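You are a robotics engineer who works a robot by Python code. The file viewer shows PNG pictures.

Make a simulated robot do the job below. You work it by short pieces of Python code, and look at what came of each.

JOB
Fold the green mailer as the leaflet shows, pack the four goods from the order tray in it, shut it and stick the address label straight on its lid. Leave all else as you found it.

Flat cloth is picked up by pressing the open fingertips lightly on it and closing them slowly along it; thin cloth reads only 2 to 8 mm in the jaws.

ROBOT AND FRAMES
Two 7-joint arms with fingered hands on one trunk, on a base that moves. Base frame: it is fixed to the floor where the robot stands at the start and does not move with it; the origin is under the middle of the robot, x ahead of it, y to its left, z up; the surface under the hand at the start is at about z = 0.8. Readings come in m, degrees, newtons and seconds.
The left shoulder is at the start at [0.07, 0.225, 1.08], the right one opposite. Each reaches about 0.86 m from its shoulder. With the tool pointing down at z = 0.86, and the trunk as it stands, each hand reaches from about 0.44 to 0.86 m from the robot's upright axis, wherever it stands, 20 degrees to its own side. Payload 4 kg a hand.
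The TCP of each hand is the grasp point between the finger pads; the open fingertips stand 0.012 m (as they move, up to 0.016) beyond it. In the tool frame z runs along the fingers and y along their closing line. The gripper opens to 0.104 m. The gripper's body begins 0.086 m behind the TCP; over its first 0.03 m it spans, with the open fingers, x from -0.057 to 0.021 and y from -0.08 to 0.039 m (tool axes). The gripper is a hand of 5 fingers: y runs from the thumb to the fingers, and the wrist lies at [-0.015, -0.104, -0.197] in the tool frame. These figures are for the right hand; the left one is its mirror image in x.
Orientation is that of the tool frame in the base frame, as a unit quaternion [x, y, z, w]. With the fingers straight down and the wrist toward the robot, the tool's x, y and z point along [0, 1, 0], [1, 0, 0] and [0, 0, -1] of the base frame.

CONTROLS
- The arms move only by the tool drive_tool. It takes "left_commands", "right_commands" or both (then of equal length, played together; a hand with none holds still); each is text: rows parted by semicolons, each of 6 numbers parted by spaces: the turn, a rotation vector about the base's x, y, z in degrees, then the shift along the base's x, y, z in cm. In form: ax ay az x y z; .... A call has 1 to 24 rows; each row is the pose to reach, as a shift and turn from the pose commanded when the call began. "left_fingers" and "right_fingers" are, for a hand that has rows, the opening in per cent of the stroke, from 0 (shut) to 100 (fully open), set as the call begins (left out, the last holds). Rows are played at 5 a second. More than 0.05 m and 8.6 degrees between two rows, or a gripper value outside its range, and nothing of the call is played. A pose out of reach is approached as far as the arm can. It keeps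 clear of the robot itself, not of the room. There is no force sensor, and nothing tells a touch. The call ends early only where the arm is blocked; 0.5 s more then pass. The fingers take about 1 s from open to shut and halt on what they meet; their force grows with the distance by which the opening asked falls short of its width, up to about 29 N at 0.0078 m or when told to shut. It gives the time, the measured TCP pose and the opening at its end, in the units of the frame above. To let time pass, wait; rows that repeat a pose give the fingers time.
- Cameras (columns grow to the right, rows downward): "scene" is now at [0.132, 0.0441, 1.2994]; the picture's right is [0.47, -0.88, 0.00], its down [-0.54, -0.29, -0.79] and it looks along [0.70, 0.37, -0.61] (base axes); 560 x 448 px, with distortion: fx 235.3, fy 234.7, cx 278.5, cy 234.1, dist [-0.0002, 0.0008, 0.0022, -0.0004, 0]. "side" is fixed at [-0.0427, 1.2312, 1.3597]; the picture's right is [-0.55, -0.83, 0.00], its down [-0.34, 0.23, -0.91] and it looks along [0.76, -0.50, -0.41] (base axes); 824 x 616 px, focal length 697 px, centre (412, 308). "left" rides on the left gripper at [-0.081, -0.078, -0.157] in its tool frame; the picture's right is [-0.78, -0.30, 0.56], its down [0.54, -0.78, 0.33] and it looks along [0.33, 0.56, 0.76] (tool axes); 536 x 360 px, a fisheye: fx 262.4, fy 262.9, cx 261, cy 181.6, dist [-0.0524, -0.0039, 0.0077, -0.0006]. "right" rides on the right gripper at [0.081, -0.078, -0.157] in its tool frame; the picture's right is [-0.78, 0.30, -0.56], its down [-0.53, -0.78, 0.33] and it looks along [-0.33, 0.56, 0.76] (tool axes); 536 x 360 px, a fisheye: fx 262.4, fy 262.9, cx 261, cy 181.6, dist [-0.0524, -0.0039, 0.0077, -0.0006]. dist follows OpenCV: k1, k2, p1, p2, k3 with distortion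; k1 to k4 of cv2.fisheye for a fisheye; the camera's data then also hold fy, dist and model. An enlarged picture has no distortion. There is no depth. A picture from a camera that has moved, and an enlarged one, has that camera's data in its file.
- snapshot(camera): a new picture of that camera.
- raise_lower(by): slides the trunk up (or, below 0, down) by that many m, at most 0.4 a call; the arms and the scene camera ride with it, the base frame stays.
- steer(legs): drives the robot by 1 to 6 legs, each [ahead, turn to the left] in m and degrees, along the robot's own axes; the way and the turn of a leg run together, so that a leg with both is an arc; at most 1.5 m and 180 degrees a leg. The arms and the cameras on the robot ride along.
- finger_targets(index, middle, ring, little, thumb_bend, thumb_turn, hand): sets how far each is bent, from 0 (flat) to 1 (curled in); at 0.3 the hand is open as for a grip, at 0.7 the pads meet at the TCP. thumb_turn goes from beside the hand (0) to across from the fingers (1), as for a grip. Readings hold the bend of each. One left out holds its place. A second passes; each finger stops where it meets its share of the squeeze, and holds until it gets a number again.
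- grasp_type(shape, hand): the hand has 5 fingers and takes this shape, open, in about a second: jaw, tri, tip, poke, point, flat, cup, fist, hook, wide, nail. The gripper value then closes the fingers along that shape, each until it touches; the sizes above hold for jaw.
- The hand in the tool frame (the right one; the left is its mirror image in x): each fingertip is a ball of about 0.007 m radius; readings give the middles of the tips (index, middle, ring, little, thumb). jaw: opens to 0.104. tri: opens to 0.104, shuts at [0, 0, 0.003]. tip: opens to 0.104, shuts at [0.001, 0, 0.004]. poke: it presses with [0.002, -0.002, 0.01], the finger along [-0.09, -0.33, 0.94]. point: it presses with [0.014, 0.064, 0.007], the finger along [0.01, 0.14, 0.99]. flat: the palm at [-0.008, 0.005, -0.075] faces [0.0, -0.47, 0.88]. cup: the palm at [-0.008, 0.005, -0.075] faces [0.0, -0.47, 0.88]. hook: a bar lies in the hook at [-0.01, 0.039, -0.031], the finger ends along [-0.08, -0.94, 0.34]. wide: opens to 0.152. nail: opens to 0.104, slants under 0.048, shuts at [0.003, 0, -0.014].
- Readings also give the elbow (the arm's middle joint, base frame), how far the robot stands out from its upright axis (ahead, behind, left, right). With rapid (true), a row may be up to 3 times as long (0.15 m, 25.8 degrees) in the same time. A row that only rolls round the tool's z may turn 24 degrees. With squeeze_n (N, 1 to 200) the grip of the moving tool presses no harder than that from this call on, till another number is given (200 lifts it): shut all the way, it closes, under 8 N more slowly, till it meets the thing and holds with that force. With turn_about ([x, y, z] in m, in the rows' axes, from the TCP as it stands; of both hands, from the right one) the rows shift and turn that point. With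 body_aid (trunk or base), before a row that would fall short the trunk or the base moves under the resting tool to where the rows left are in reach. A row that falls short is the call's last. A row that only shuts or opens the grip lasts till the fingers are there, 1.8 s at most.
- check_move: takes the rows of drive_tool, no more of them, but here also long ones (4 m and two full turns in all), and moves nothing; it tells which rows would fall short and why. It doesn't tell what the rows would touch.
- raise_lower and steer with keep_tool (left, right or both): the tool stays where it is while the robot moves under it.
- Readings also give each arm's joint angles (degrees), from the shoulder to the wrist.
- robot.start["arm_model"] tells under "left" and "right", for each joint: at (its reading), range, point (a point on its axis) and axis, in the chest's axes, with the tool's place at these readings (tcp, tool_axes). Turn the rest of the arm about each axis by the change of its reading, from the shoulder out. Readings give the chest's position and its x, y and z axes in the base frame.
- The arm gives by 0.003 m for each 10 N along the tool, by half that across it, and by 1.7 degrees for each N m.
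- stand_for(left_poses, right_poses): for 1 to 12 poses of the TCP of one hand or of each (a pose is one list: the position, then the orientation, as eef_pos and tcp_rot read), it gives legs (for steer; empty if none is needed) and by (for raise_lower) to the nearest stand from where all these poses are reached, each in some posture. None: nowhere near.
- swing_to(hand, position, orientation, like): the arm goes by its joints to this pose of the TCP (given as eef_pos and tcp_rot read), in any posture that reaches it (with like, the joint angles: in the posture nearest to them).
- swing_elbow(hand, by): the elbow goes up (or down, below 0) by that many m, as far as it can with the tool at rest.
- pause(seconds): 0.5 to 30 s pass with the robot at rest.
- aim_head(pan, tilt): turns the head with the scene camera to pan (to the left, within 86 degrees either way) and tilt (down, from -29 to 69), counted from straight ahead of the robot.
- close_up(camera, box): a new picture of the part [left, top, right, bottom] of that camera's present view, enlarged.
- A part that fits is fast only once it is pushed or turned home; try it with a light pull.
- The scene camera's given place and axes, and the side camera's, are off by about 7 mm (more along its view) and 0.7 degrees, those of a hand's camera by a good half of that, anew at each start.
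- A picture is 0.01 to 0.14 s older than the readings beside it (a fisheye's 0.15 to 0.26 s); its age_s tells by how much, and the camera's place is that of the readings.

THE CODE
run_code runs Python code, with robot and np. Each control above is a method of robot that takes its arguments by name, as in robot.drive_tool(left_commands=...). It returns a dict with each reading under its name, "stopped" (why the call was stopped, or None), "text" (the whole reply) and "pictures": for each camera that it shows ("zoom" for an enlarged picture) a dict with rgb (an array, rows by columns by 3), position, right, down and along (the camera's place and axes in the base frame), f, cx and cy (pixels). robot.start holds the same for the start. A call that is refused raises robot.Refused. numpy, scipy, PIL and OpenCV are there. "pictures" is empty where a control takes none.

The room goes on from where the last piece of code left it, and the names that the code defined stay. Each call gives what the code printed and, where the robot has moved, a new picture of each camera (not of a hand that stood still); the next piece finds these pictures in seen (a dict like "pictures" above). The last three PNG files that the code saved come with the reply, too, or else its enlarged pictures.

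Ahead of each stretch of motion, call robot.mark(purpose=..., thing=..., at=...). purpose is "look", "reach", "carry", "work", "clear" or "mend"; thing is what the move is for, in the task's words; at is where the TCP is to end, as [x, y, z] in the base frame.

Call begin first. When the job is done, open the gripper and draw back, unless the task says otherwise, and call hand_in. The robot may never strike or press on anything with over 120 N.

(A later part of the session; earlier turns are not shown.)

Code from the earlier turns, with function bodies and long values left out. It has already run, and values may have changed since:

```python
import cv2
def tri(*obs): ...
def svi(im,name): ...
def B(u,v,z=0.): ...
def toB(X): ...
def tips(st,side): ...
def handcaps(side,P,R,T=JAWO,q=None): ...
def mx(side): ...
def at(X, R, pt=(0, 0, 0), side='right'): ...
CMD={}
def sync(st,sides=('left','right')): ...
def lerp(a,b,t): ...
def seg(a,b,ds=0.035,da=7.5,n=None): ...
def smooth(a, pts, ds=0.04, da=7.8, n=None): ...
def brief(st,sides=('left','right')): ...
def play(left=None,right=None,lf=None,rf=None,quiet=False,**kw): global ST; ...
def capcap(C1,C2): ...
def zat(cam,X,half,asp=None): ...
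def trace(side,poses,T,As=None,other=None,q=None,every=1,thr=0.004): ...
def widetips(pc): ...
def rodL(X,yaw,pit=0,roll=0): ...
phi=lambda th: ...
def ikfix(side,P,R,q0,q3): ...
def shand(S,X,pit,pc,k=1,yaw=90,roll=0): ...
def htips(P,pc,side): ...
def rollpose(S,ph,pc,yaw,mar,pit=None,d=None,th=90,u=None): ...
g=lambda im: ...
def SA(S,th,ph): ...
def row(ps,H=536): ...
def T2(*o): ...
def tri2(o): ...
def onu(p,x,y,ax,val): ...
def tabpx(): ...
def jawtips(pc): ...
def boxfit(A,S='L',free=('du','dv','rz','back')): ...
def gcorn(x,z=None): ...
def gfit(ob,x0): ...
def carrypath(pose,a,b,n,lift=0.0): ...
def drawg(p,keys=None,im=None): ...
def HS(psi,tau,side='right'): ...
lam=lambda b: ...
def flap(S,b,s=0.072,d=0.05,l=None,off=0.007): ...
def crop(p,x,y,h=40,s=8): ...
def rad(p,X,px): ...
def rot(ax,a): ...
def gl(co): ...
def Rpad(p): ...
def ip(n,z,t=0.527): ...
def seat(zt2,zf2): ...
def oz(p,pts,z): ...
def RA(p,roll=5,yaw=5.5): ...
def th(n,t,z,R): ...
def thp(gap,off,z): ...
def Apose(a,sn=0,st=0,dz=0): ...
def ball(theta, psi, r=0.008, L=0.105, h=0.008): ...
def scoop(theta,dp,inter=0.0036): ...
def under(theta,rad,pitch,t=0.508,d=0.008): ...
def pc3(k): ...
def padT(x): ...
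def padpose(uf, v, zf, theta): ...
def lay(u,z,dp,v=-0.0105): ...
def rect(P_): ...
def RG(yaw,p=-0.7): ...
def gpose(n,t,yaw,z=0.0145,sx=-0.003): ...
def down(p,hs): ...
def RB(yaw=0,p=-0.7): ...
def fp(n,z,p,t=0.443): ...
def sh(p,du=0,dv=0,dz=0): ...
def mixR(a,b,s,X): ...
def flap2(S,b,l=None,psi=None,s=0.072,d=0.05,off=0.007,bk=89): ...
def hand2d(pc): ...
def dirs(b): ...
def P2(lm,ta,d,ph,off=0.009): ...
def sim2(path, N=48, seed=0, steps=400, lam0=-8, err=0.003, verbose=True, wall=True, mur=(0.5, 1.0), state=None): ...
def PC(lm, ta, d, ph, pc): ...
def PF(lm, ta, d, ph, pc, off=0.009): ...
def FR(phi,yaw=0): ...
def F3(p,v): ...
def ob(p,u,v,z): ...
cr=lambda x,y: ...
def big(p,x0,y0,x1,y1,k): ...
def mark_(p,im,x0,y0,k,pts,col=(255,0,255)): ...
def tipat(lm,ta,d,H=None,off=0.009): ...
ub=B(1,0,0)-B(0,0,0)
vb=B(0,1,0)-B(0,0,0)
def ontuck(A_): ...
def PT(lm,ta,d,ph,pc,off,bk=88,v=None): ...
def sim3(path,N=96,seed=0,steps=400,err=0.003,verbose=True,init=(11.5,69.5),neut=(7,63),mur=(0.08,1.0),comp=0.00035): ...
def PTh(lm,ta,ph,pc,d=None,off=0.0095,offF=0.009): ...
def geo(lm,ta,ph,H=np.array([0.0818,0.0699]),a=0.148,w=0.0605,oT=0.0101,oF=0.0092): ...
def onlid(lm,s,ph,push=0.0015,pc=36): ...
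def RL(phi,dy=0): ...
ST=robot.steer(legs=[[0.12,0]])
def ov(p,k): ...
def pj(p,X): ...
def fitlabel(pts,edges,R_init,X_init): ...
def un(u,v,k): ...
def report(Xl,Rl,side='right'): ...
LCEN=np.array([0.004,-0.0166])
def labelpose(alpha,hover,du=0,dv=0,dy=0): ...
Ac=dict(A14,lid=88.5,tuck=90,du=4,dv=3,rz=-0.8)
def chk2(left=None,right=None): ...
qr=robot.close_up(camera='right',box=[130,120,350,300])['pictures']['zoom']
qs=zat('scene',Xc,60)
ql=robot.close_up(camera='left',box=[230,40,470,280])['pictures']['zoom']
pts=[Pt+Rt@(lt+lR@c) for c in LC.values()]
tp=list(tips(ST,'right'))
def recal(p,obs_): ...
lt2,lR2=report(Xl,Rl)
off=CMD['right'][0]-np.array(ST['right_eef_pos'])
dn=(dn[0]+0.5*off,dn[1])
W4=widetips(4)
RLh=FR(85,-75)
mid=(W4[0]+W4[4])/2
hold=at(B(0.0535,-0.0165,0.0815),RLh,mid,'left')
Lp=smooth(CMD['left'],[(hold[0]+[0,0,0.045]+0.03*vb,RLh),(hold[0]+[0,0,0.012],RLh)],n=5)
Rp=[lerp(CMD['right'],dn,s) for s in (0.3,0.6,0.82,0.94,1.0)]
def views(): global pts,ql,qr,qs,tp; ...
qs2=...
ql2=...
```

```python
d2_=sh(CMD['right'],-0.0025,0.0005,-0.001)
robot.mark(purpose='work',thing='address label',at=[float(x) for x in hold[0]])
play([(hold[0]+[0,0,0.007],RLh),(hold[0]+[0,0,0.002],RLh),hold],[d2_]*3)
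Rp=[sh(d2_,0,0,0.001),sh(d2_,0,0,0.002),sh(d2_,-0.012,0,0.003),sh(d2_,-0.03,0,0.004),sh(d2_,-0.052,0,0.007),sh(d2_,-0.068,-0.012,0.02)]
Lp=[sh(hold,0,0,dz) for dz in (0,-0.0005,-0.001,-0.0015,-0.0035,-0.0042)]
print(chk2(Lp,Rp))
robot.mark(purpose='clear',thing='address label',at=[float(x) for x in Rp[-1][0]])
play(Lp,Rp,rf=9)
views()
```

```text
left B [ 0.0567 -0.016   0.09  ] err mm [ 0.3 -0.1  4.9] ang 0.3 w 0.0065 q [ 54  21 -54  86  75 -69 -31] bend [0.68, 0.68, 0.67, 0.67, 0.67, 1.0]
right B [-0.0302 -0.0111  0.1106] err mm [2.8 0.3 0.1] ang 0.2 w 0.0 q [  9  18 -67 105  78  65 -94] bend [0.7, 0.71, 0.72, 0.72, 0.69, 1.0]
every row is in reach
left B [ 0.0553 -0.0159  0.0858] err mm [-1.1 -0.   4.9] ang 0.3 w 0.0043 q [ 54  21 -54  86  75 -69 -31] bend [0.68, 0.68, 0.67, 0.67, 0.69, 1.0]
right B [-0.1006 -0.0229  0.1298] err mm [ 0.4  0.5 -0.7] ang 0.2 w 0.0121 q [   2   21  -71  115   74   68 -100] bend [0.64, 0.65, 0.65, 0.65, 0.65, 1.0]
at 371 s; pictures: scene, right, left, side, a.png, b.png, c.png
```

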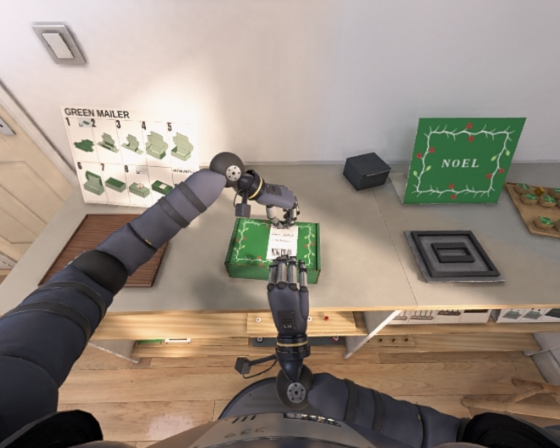

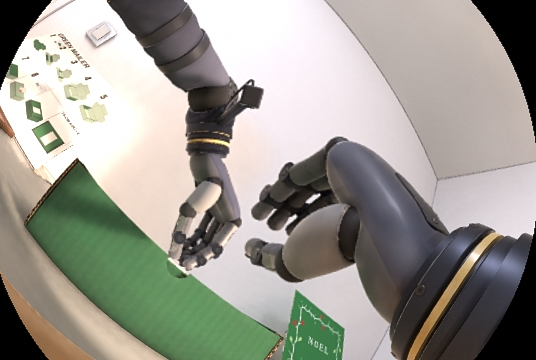

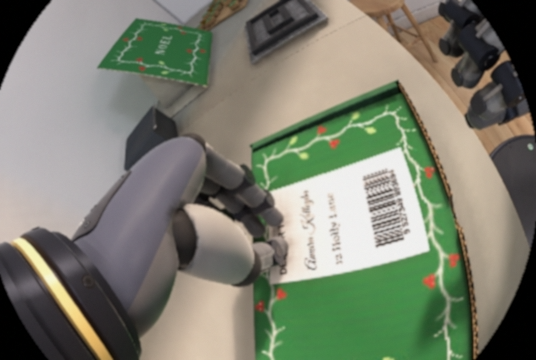

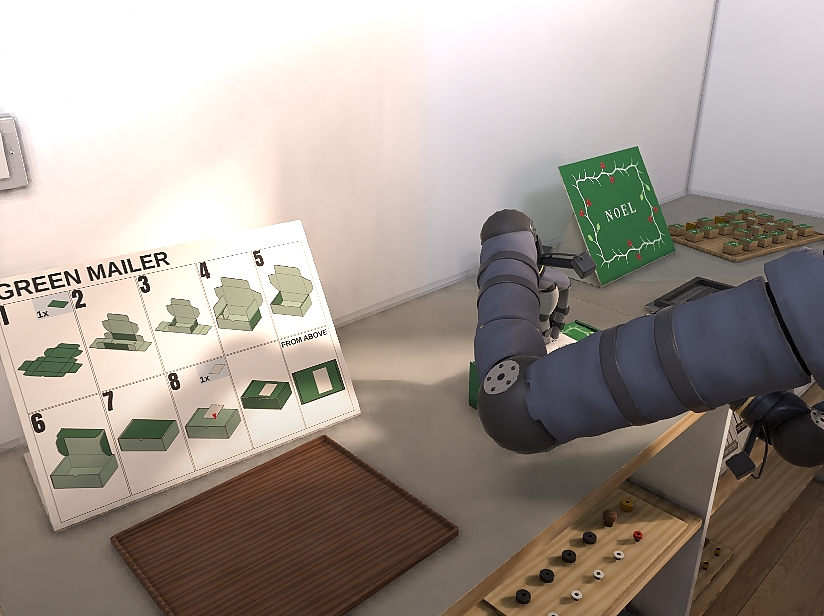

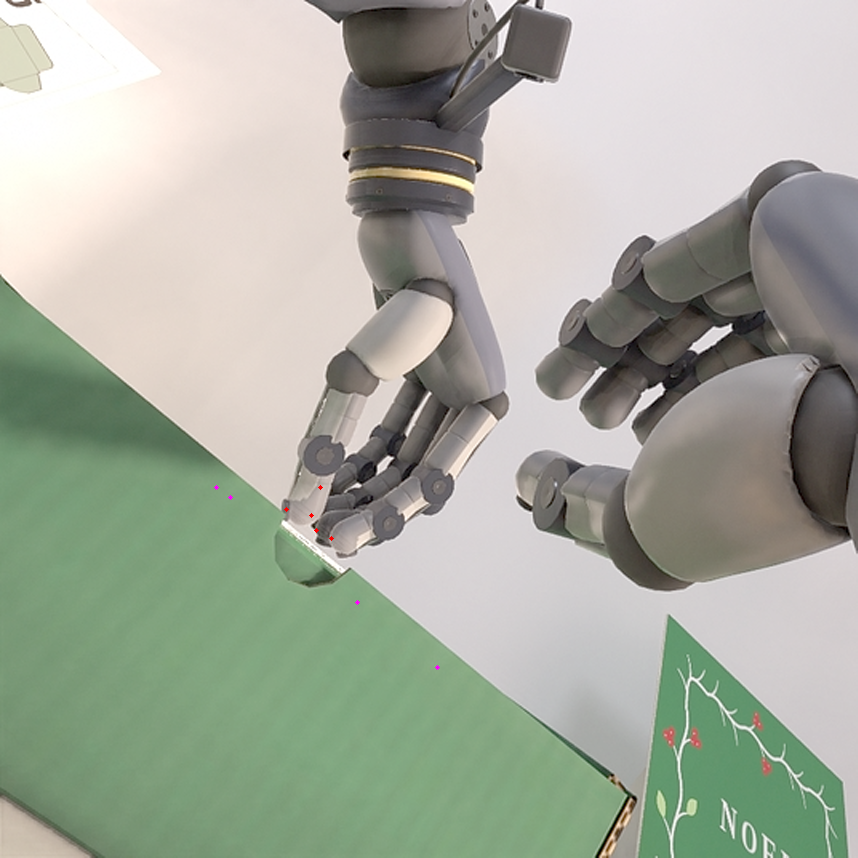

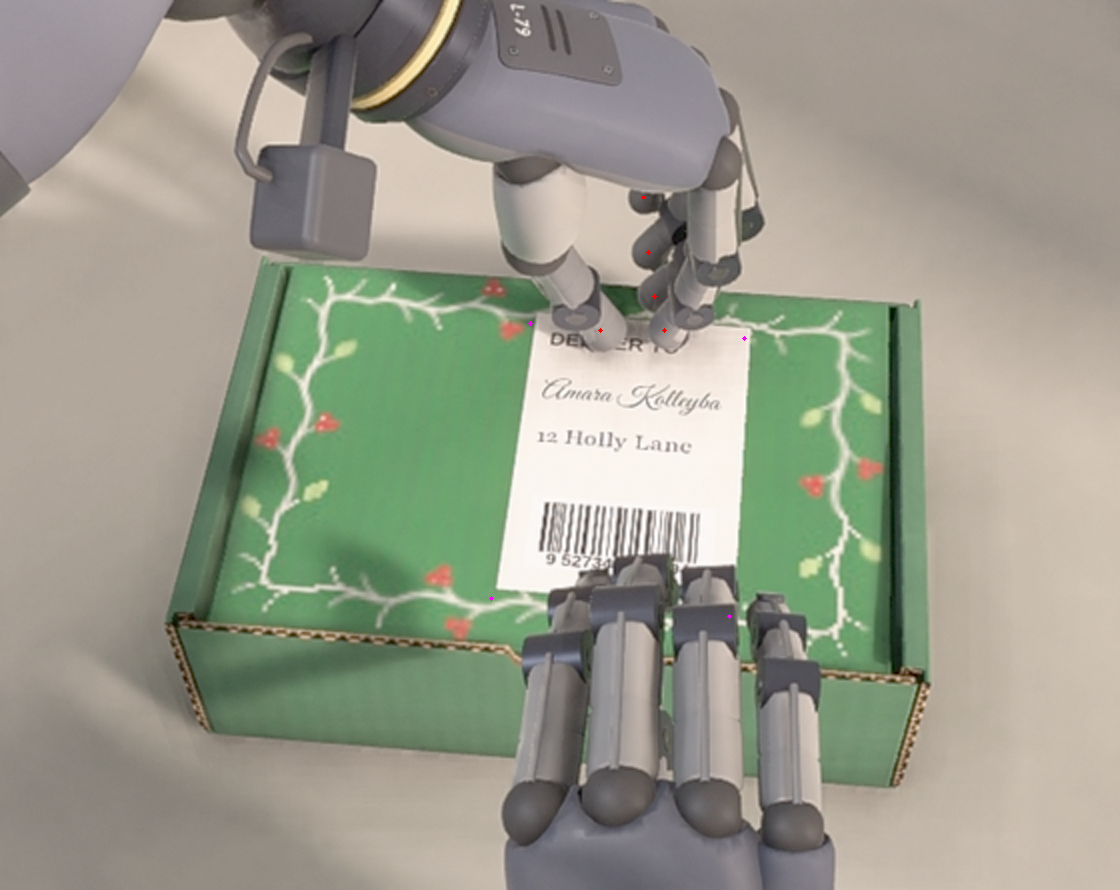

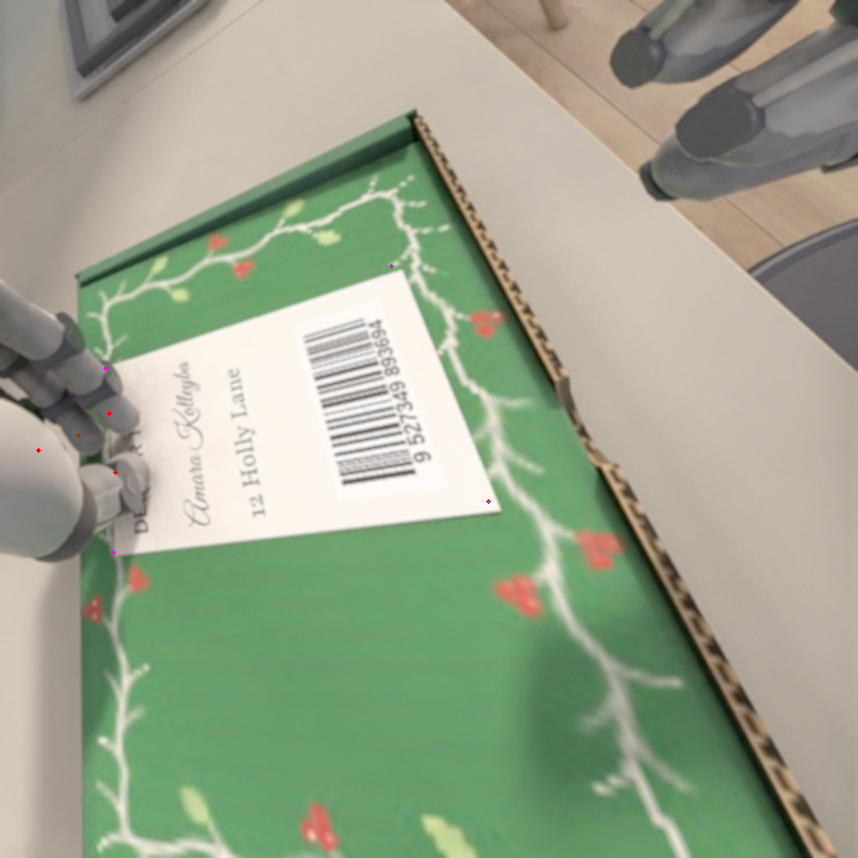

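```python
def LP(u,z,v=-0.018,Rr=None,pc=4):
    W_=widetips(pc); return at(B(u,v,z),RLh if Rr is None else Rr,(W_[0]+W_[4])/2,'left')
Lp=[LP(0.0535,0.085),LP(0.03,0.09),LP(0.004,0.087),LP(0.002,0.0795),LP(0.002,0.0772),LP(0.002,0.0772),LP(0.002,0.0772),LP(-0.012,0.0777),LP(-0.028,0.078),LP(-0.043,0.078)]
Rend=(B(-0.075,-0.26,0.17),FR(32,12))
Rp=smooth(CMD['right'],[(B(-0.105,-0.10,0.15),FR(20,3)),Rend],n=len(Lp))
print(chk2(Lp,Rp)); print([capcap(handcaps('left',*l,W4),handcaps('right',*r_,widetips(50)))[0] for l,r_ in zip(Lp,Rp)]); trace('right',Rp,widetips(50),Ac,thr=0.015,every=1)
robot.mark(purpose='work',thing='address label',at=[float(x) for x in Lp[-1][0]])
play(Lp,Rp,rf=45)
views()
```

```text
right hand would fall short: row 9, 10 (row 9: joint 4 at its end (1 is at the shoulder); short by 0.021 m and 2.0 degrees; the last pose is in reach with the trunk moved
[np.float64(0.093), np.float64(0.097), np.float64(0.081), np.float64(0.093), np.float64(0.108), np.float64(0.124), np.float64(0.142), np.float64(0.156), np.float64(0.174), np.float64(0.196)]
0 [  0  24 -70 120  77  69 -98]   {}
1 [ -1  27 -69 124  80  69 -97]   {}
2 [ -3  32 -67 129  84  69 -96]   {}
3 [ -3  37 -65 133  88  69 -94]   {}
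4 [ -4  43 -63 137  92  68 -92]   {}
5 [ -5  49 -60 140  96  68 -89]   {}
6 [ -4  56 -59 141  99  68 -83] E0.3  {}
7 [ -1  65 -60 141 100  69 -75] E0.8  {}
8 [  4  73 -64 141 102  69 -67] E1.0  {}
9 [ 10  82 -69 141 103  68 -58] E1.0  {}
left B [-0.0266 -0.0185  0.0819] err mm [13.5 -1.1  0.3] ang 0.3 w 0.0076 q [ 47  28 -55 106  69 -69 -20] bend [0.68, 0.68, 0.67, 0.67, 0.66, 1.0]
right B [-0.0807 -0.2145  0.163 ] err mm [-5.7 45.5 -7. ] ang 4.4 w 0.0663 q [ -5  65 -56 144 104  67 -78] bend [0.44, 0.44, 0.44, 0.44, 0.46, 0.99]
at 374 s; pictures: scene, right, left, side, a.png, b.png, c.png
```

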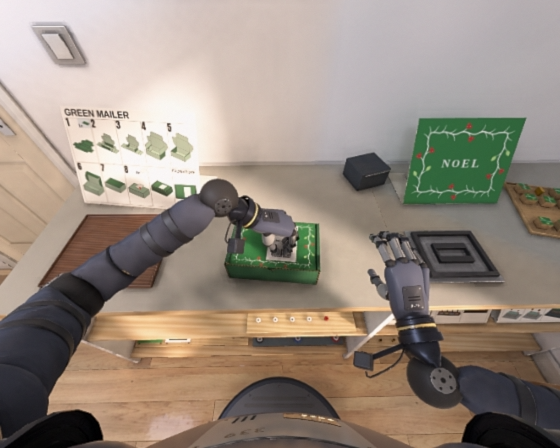

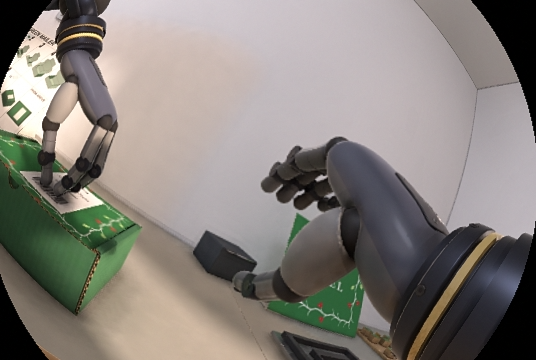

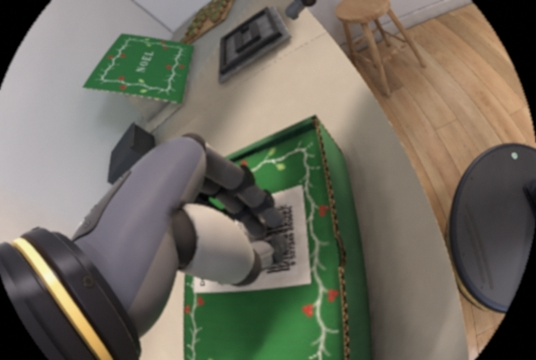

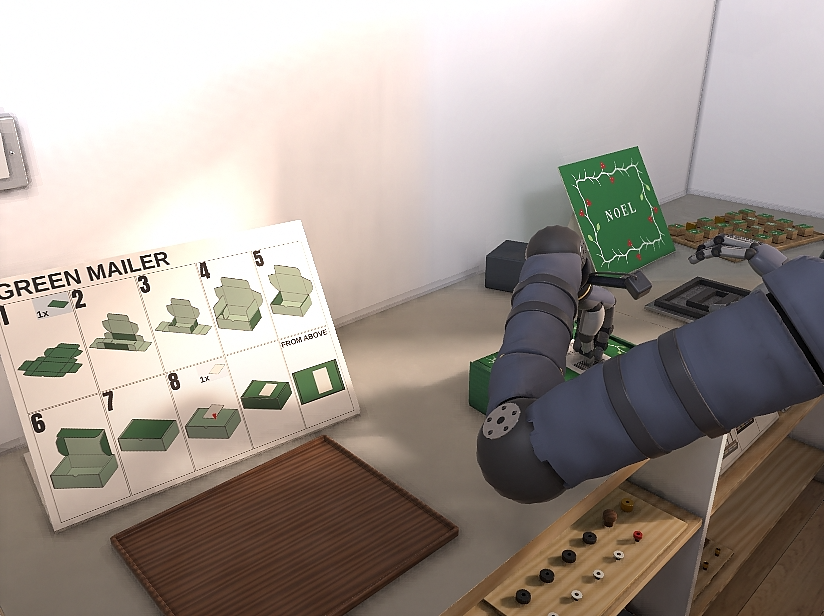

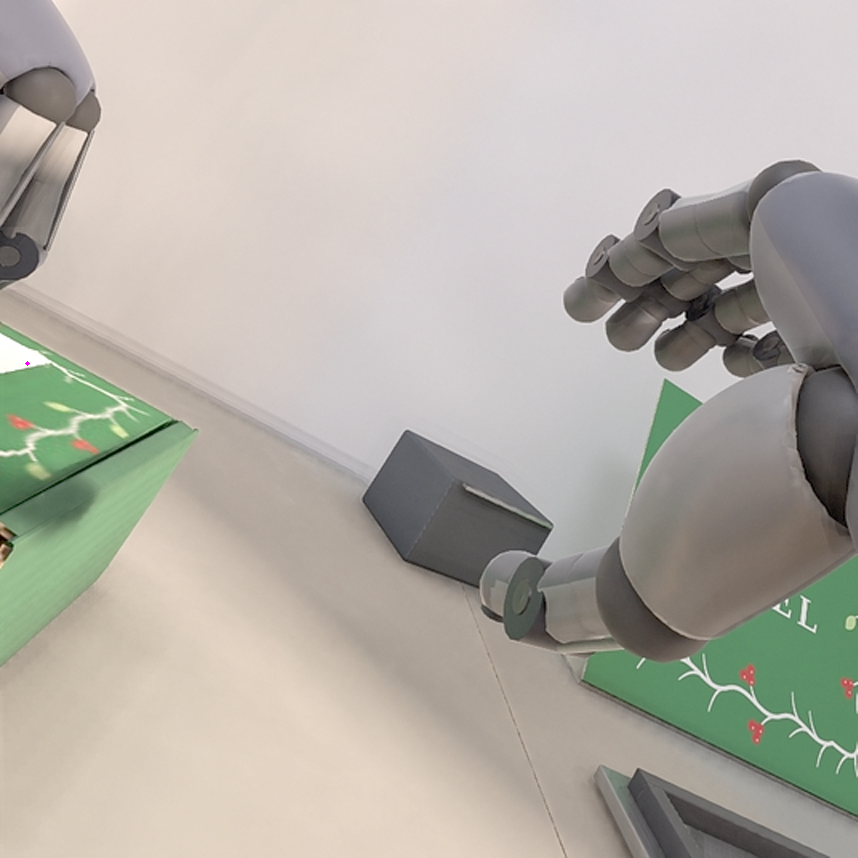

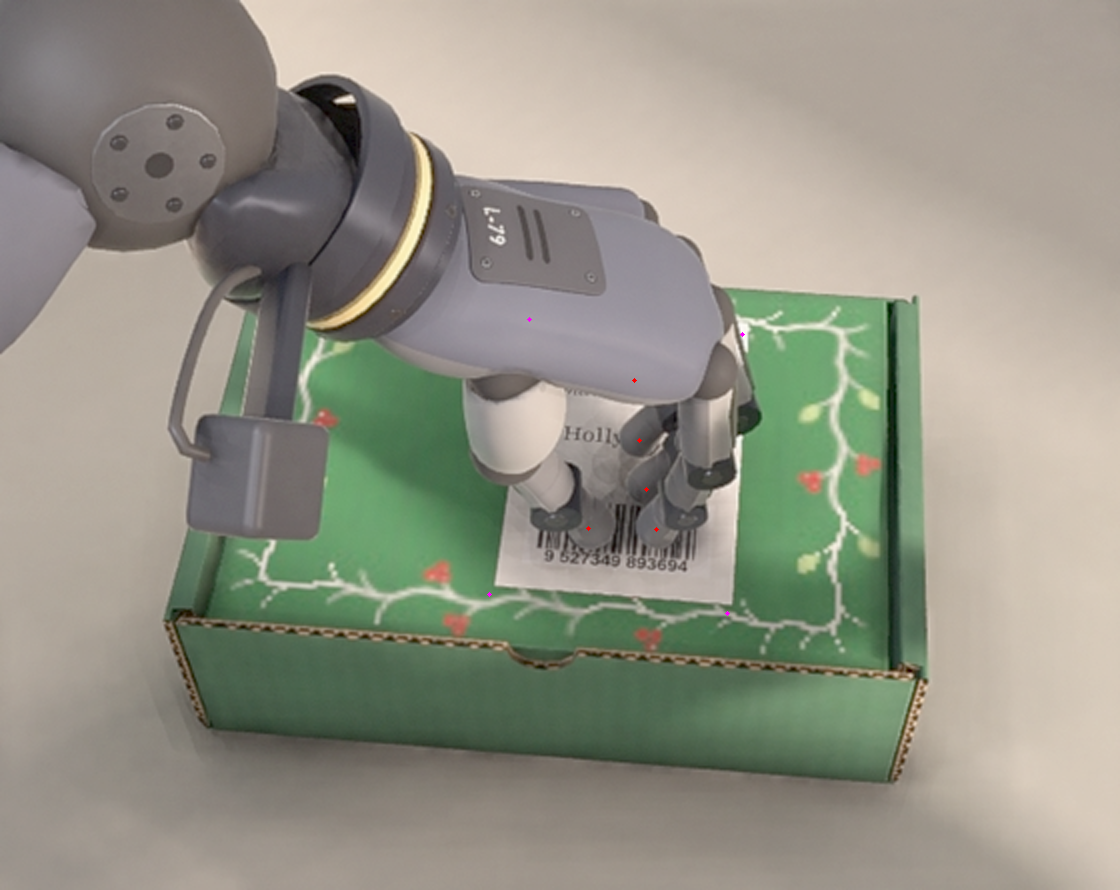

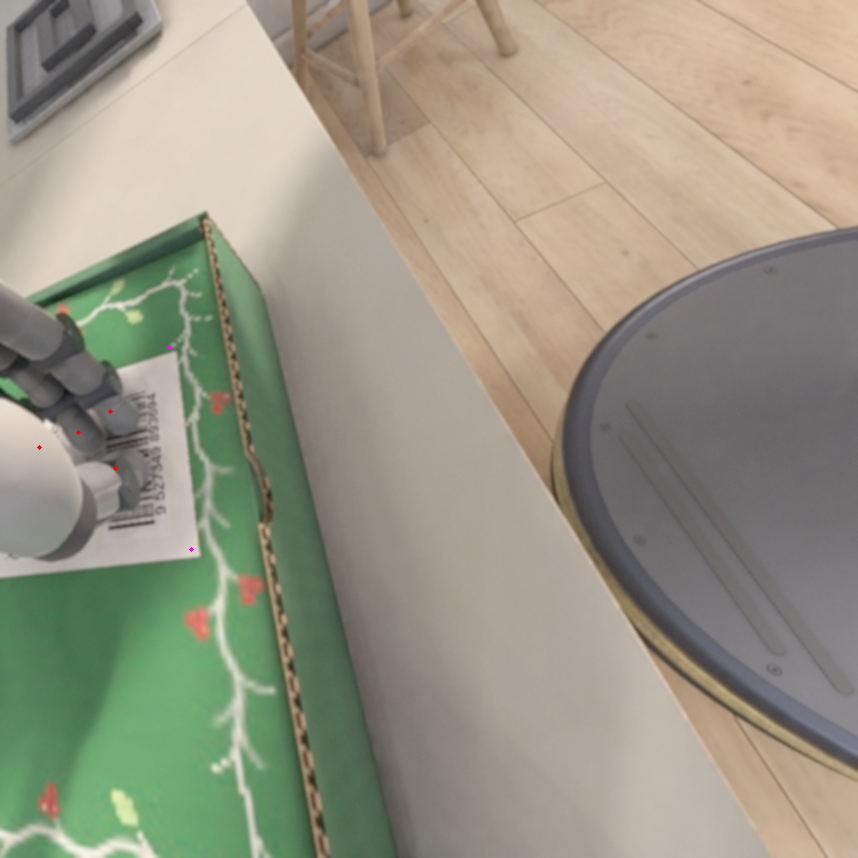

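```python
sync(ST); brief(ST)
Lp=[LP(-0.042,0.0765),LP(-0.043,0.0745),LP(-0.043,0.0745)]
print(chk2(Lp,None))
robot.mark(purpose='work',thing='address label',at=[float(x) for x in Lp[-1][0]])
play(Lp,None)
print(np.array([toB(x) for x in tips(ST,'left')]).round(4))
qs=zat('scene',B(0.004,0.003,0.075),56); svi(cv2.resize(g(qs['rgb']),None,fx=2,fy=2,interpolation=cv2.INTER_CUBIC),'a.png')
qr=robot.close_up(camera='right',box=[0,130,190,330])['pictures']['zoom']; svi(cv2.resize(g(qr['rgb']),None,fx=1.6,fy=1.6,interpolation=cv2.INTER_CUBIC),'b.png')
```

```text
left B [-0.0266 -0.0185  0.0819] err mm [0. 0. 0.] ang 0.0 w 0.0076 q [ 47  28 -55 106  69 -69 -20] bend [0.68, 0.68, 0.67, 0.67, 0.66, 1.0]
right B [-0.0807 -0.2145  0.163 ] err mm [0. 0. 0.] ang 0.0 w 0.0663 q [ -5  65 -56 144 104  67 -78] bend [0.44, 0.44, 0.44, 0.44, 0.46, 0.99]
every row is in reach
left B [-0.0382 -0.0166  0.0831] err mm [1.9 0.8 5. ] ang 0.4 w 0.0043 q [ 46  30 -55 109  68 -68 -17] bend [0.68, 0.68, 0.67, 0.67, 0.69, 1.0]
[[-0.0411 -0.028   0.0807]
 [-0.0252 -0.0235  0.0798]
 [-0.0082 -0.02    0.0841]
 [ 0.0067 -0.0169  0.0967]
 [-0.0396 -0.0067  0.0797]]
at 375 s; pictures: scene, left, side, a.png, b.png
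```

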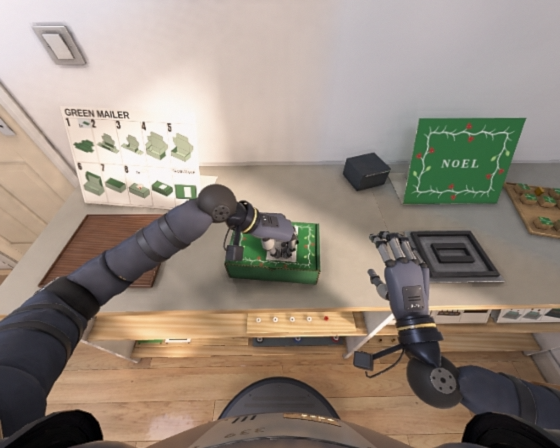

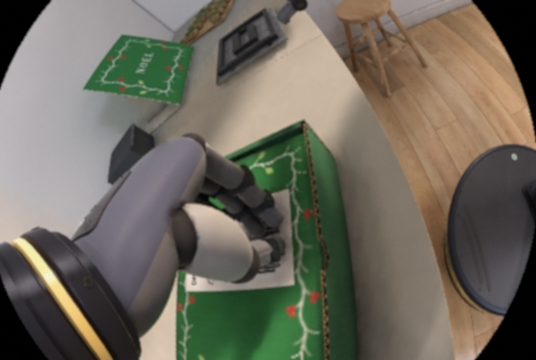

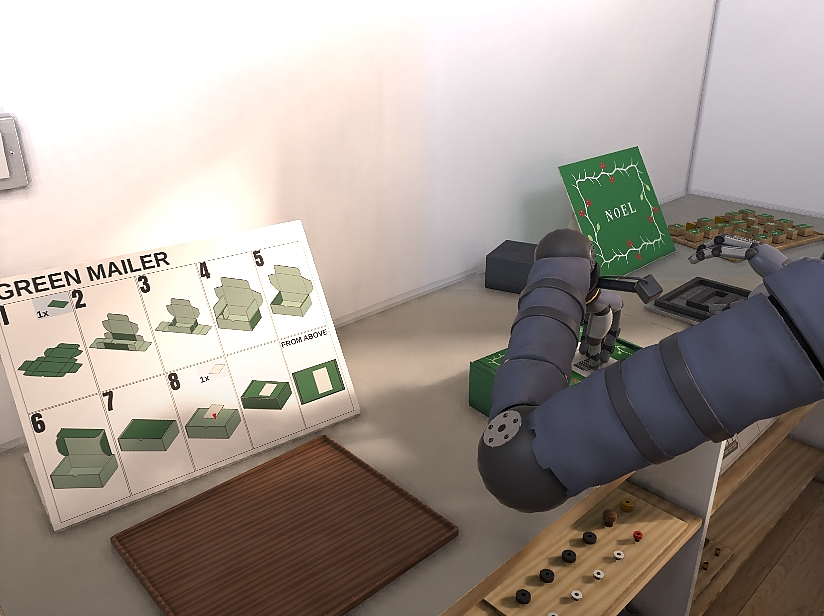

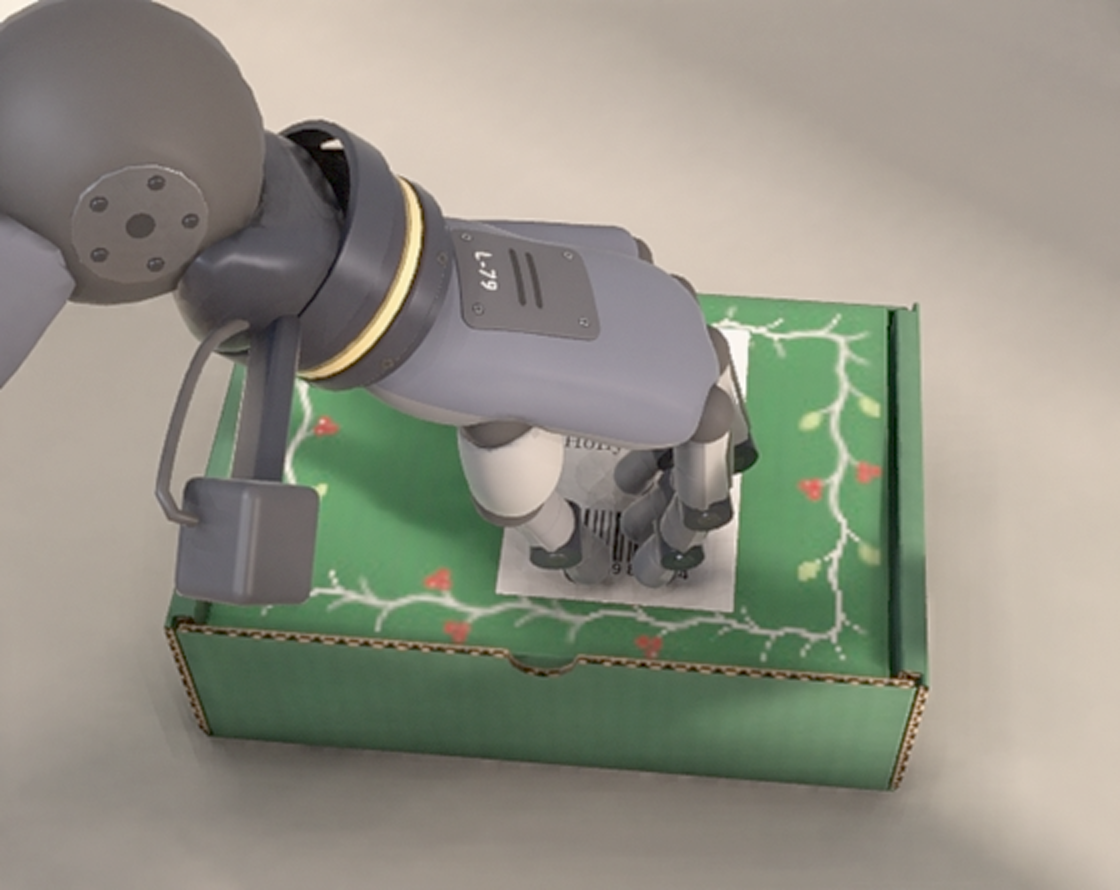

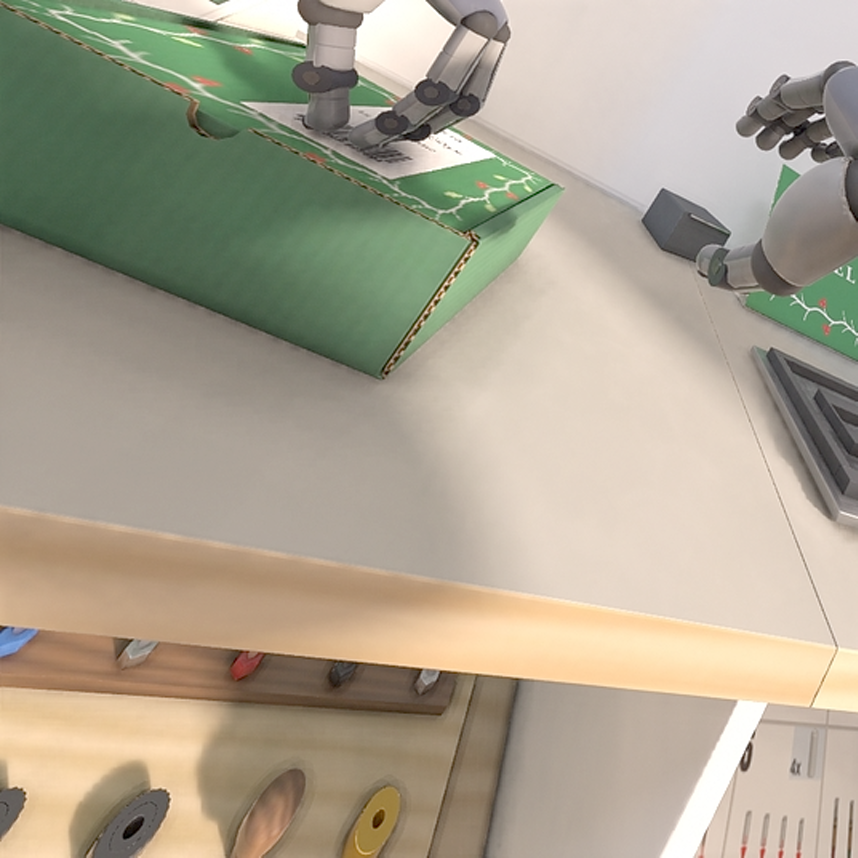

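```python
R9=FR(89,-80)
def LQ(u,z): return LP(u,z,v=-0.0185,Rr=R9,pc=24)
Lp=[LP(-0.043,0.084),LQ(-0.043,0.089),LQ(-0.043,0.083),LQ(-0.043,0.0765),LQ(-0.025,0.077),LQ(-0.002,0.0775),LQ(0.021,0.078),LQ(0.042,0.0785),LQ(0.044,0.0785)]
print(np.array([toB(Lp[3][0]+Lp[3][1]@(mx('left')*t)) for t in widetips(24)]).round(4))
print(chk2(Lp,None))
robot.mark(purpose='work',thing='address label',at=[float(x) for x in Lp[-1][0]])
play(Lp[:1],None)
play(Lp[1:],None,lf=24)
qs=zat('scene',B(0.004,0.003,0.075),56); svi(cv2.resize(g(qs['rgb']),None,fx=2,fy=2,interpolation=cv2.INTER_CUBIC),'a.png')
```

```text
[[-0.0415 -0.0444  0.0764]
 [-0.0247 -0.0414  0.0761]
 [-0.0085 -0.0395  0.0801]
 [ 0.0063 -0.0369  0.0946]
 [-0.0445  0.0074  0.0766]]
every row is in reach
left B [-0.0403 -0.0161  0.0864] err mm [-0.3  1.3 -1.2] ang 0.4 w 0.0066 q [ 46  30 -54 110  68 -69 -17] bend [0.68, 0.68, 0.67, 0.67, 0.67, 1.0]
left B [ 0.0481 -0.0181  0.085 ] err mm [1.1 0.3 2.9] ang 0.2 w 0.0368 q [ 56  20 -55  85  76 -73 -34] bend [0.56, 0.56, 0.56, 0.56, 0.56, 1.0]
at 378 s; pictures: scene, left, side, a.png
```

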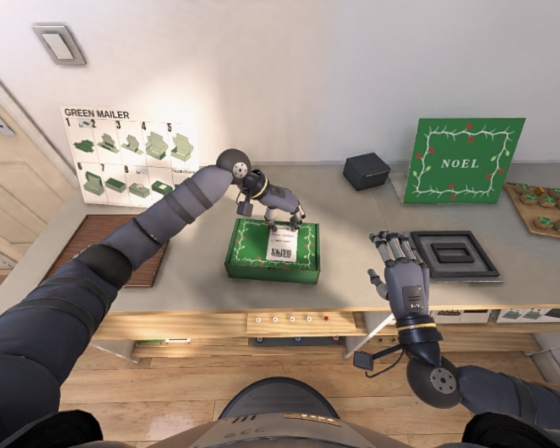

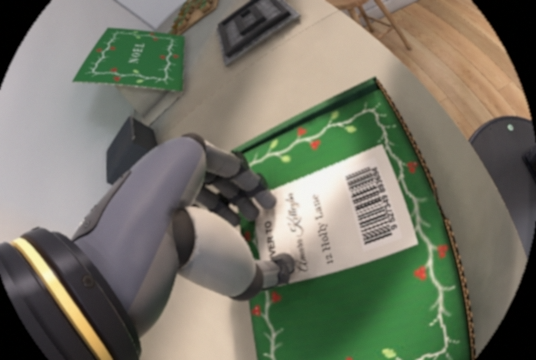

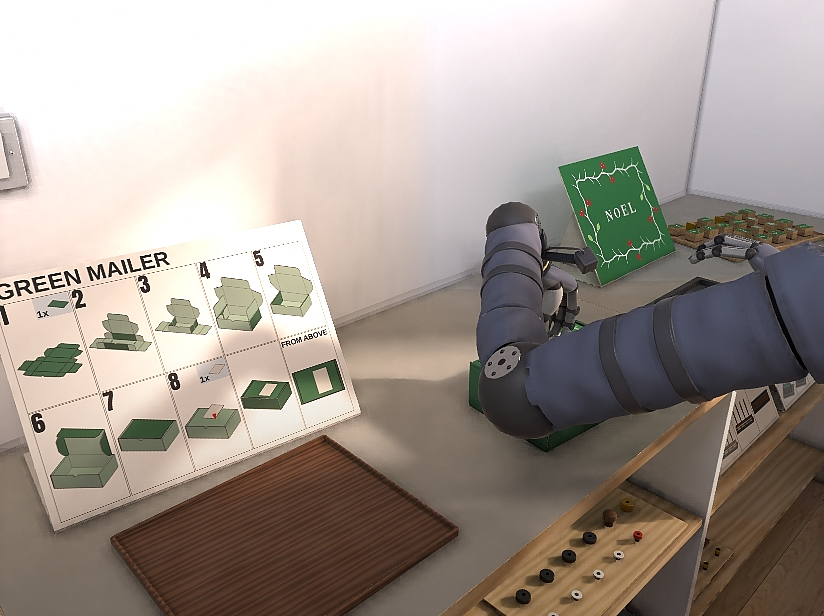

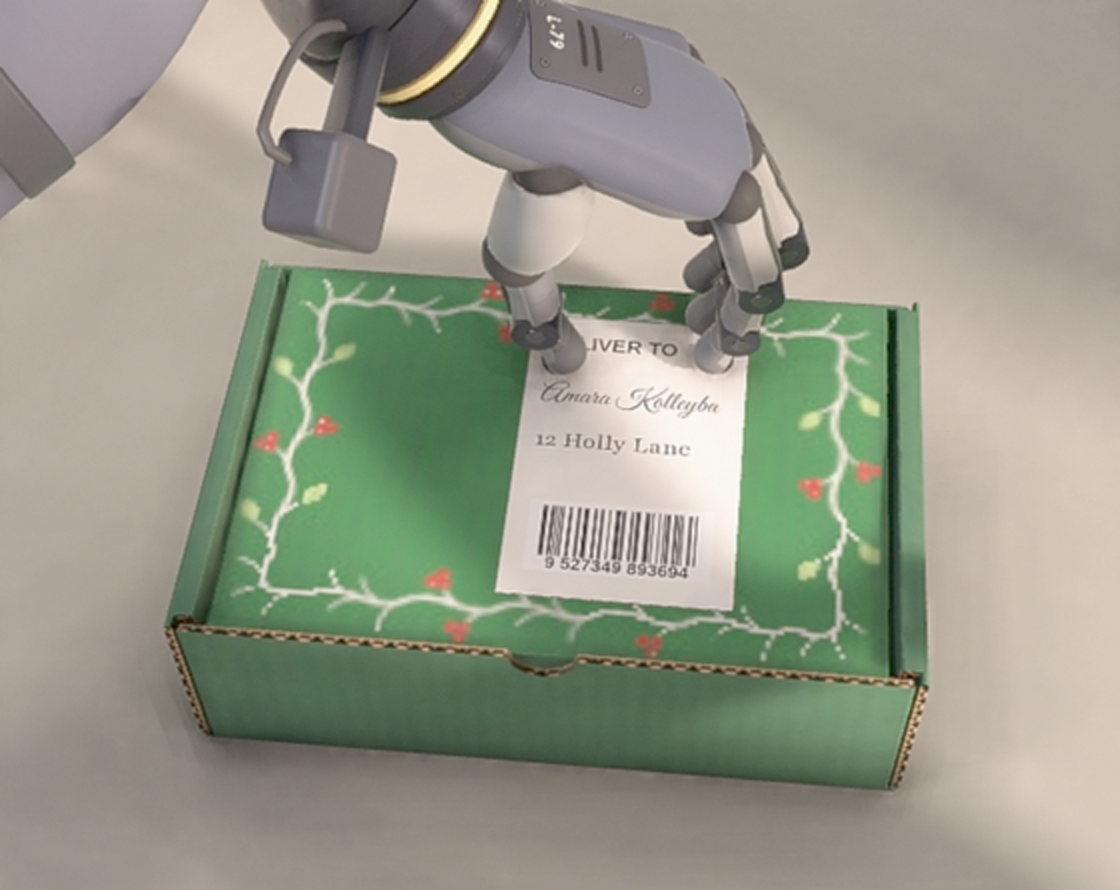

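```python
L1=CMD['left']; Lend=(B(-0.01,0.22,0.22),FR(72,-45))
Lp=[(L1[0]+[0,0,0.022],L1[1])]+smooth((L1[0]+[0,0,0.022],L1[1]),[mixR(L1,Lend,0.2,B(0.04,0.02,0.16)),Lend],ds=0.04)
R1=CMD['right']; Rend=(R1[0]+0.03*ub-0.03*vb+[0,0,0.04],R1[1])
Rp=seg(R1,Rend,n=len(Lp))
msg=chk2(Lp,Rp); print(len(Lp),msg)
if msg.startswith('every'):
    robot.mark(purpose='clear',thing='green mailer',at=[float(x) for x in Lend[0]])
    play(Lp[:1],Rp[:1],rf=70)
    play(Lp[1:],Rp[1:],lf=70)
    qs=zat('scene',B(0.004,0.003,0.075),56); svi(cv2.resize(g(qs['rgb']),None,fx=2,fy=2,interpolation=cv2.INTER_CUBIC),'a.png')
    qd=zat('side',B(0.004,0.003,0.05),100); svi(g(qd['rgb']),'b.png')
    ql=robot.close_up(camera='left',box=[250,30,480,260])['pictures']['zoom']; svi(cv2.resize(g(ql['rgb']),None,fx=1.6,fy=1.6,interpolation=cv2.INTER_CUBIC),'c.png')
```

```text
8 right hand would fall short: row 1, 2, 3, 4, 5, 6, 7, 8 (row 1: joint 4 at its end (1 is at the shoulder); short by 0.005 m and 0.0 degrees; the last pose is in reach wit
at 378 s; pictures: scene, side
```

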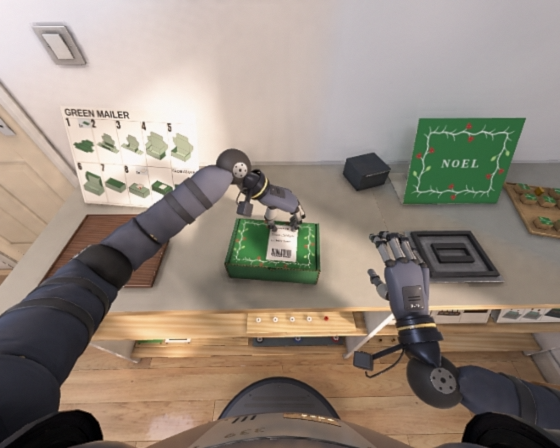

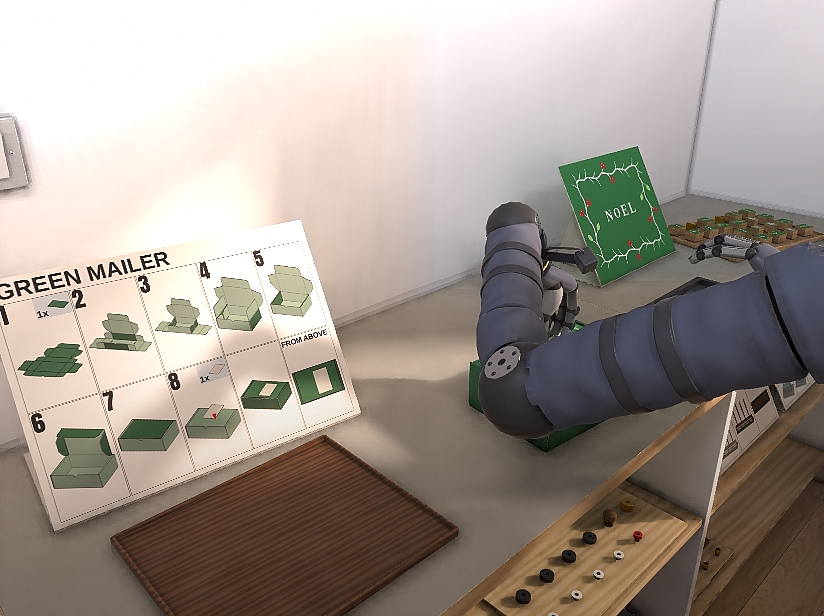

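```python
Rend=(R1[0]+0.07*ub-0.06*vb+[0,0,0.015],R1[1])
Rp=seg(R1,Rend,n=len(Lp))
msg=chk2(Lp,Rp); print(len(Lp),msg)
if msg.startswith('every'):
    robot.mark(purpose='clear',thing='green mailer',at=[float(x) for x in Lend[0]])
    play(Lp[:1],Rp[:1],rf=70)
    play(Lp[1:],Rp[1:],lf=70)
    qs=zat('scene',B(0.004,0.003,0.075),56); svi(cv2.resize(g(qs['rgb']),None,fx=2,fy=2,interpolation=cv2.INTER_CUBIC),'a.png')
    qd=zat('side',B(0.004,0.003,0.05),100); svi(g(qd['rgb']),'b.png')
    ql=robot.close_up(camera='left',box=[250,30,480,260])['pictures']['zoom']; svi(cv2.resize(g(ql['rgb']),None,fx=1.6,fy=1.6,interpolation=cv2.INTER_CUBIC),'c.png')
```

```text
8 every row is in reach
left B [ 0.0472 -0.0181  0.1031] err mm [ 0.2  0.3 -1. ] ang 0.2 w 0.0371 q [ 57  20 -55  86  76 -75 -32] bend [0.56, 0.56, 0.56, 0.56, 0.56, 1.0]
right B [-0.0722 -0.2227  0.1647] err mm [-0.3 -0.6 -0.2] ang 0.1 w 0.1074 q [ -4  67 -54 143 106  67 -76] bend [0.29, 0.29, 0.29, 0.32, 0.36, 0.97]
left B [-0.0085  0.2193  0.2204] err mm [ 1.5 -0.7  0.4] ang 0.3 w 0.1049 q [ 34  67 -24 118  89 -56 -13] bend [0.29, 0.3, 0.29, 0.31, 0.29, 0.97]
right B [-0.0122 -0.2734  0.1781] err mm [-1.5  1.2  0.1] ang 0.0 w 0.1074 q [  1  76 -47 137 115  60 -65] bend [0.29, 0.29, 0.29, 0.32, 0.36, 0.97]
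at 382 s; pictures: scene, right, left, side, a.png, b.png, c.png
```

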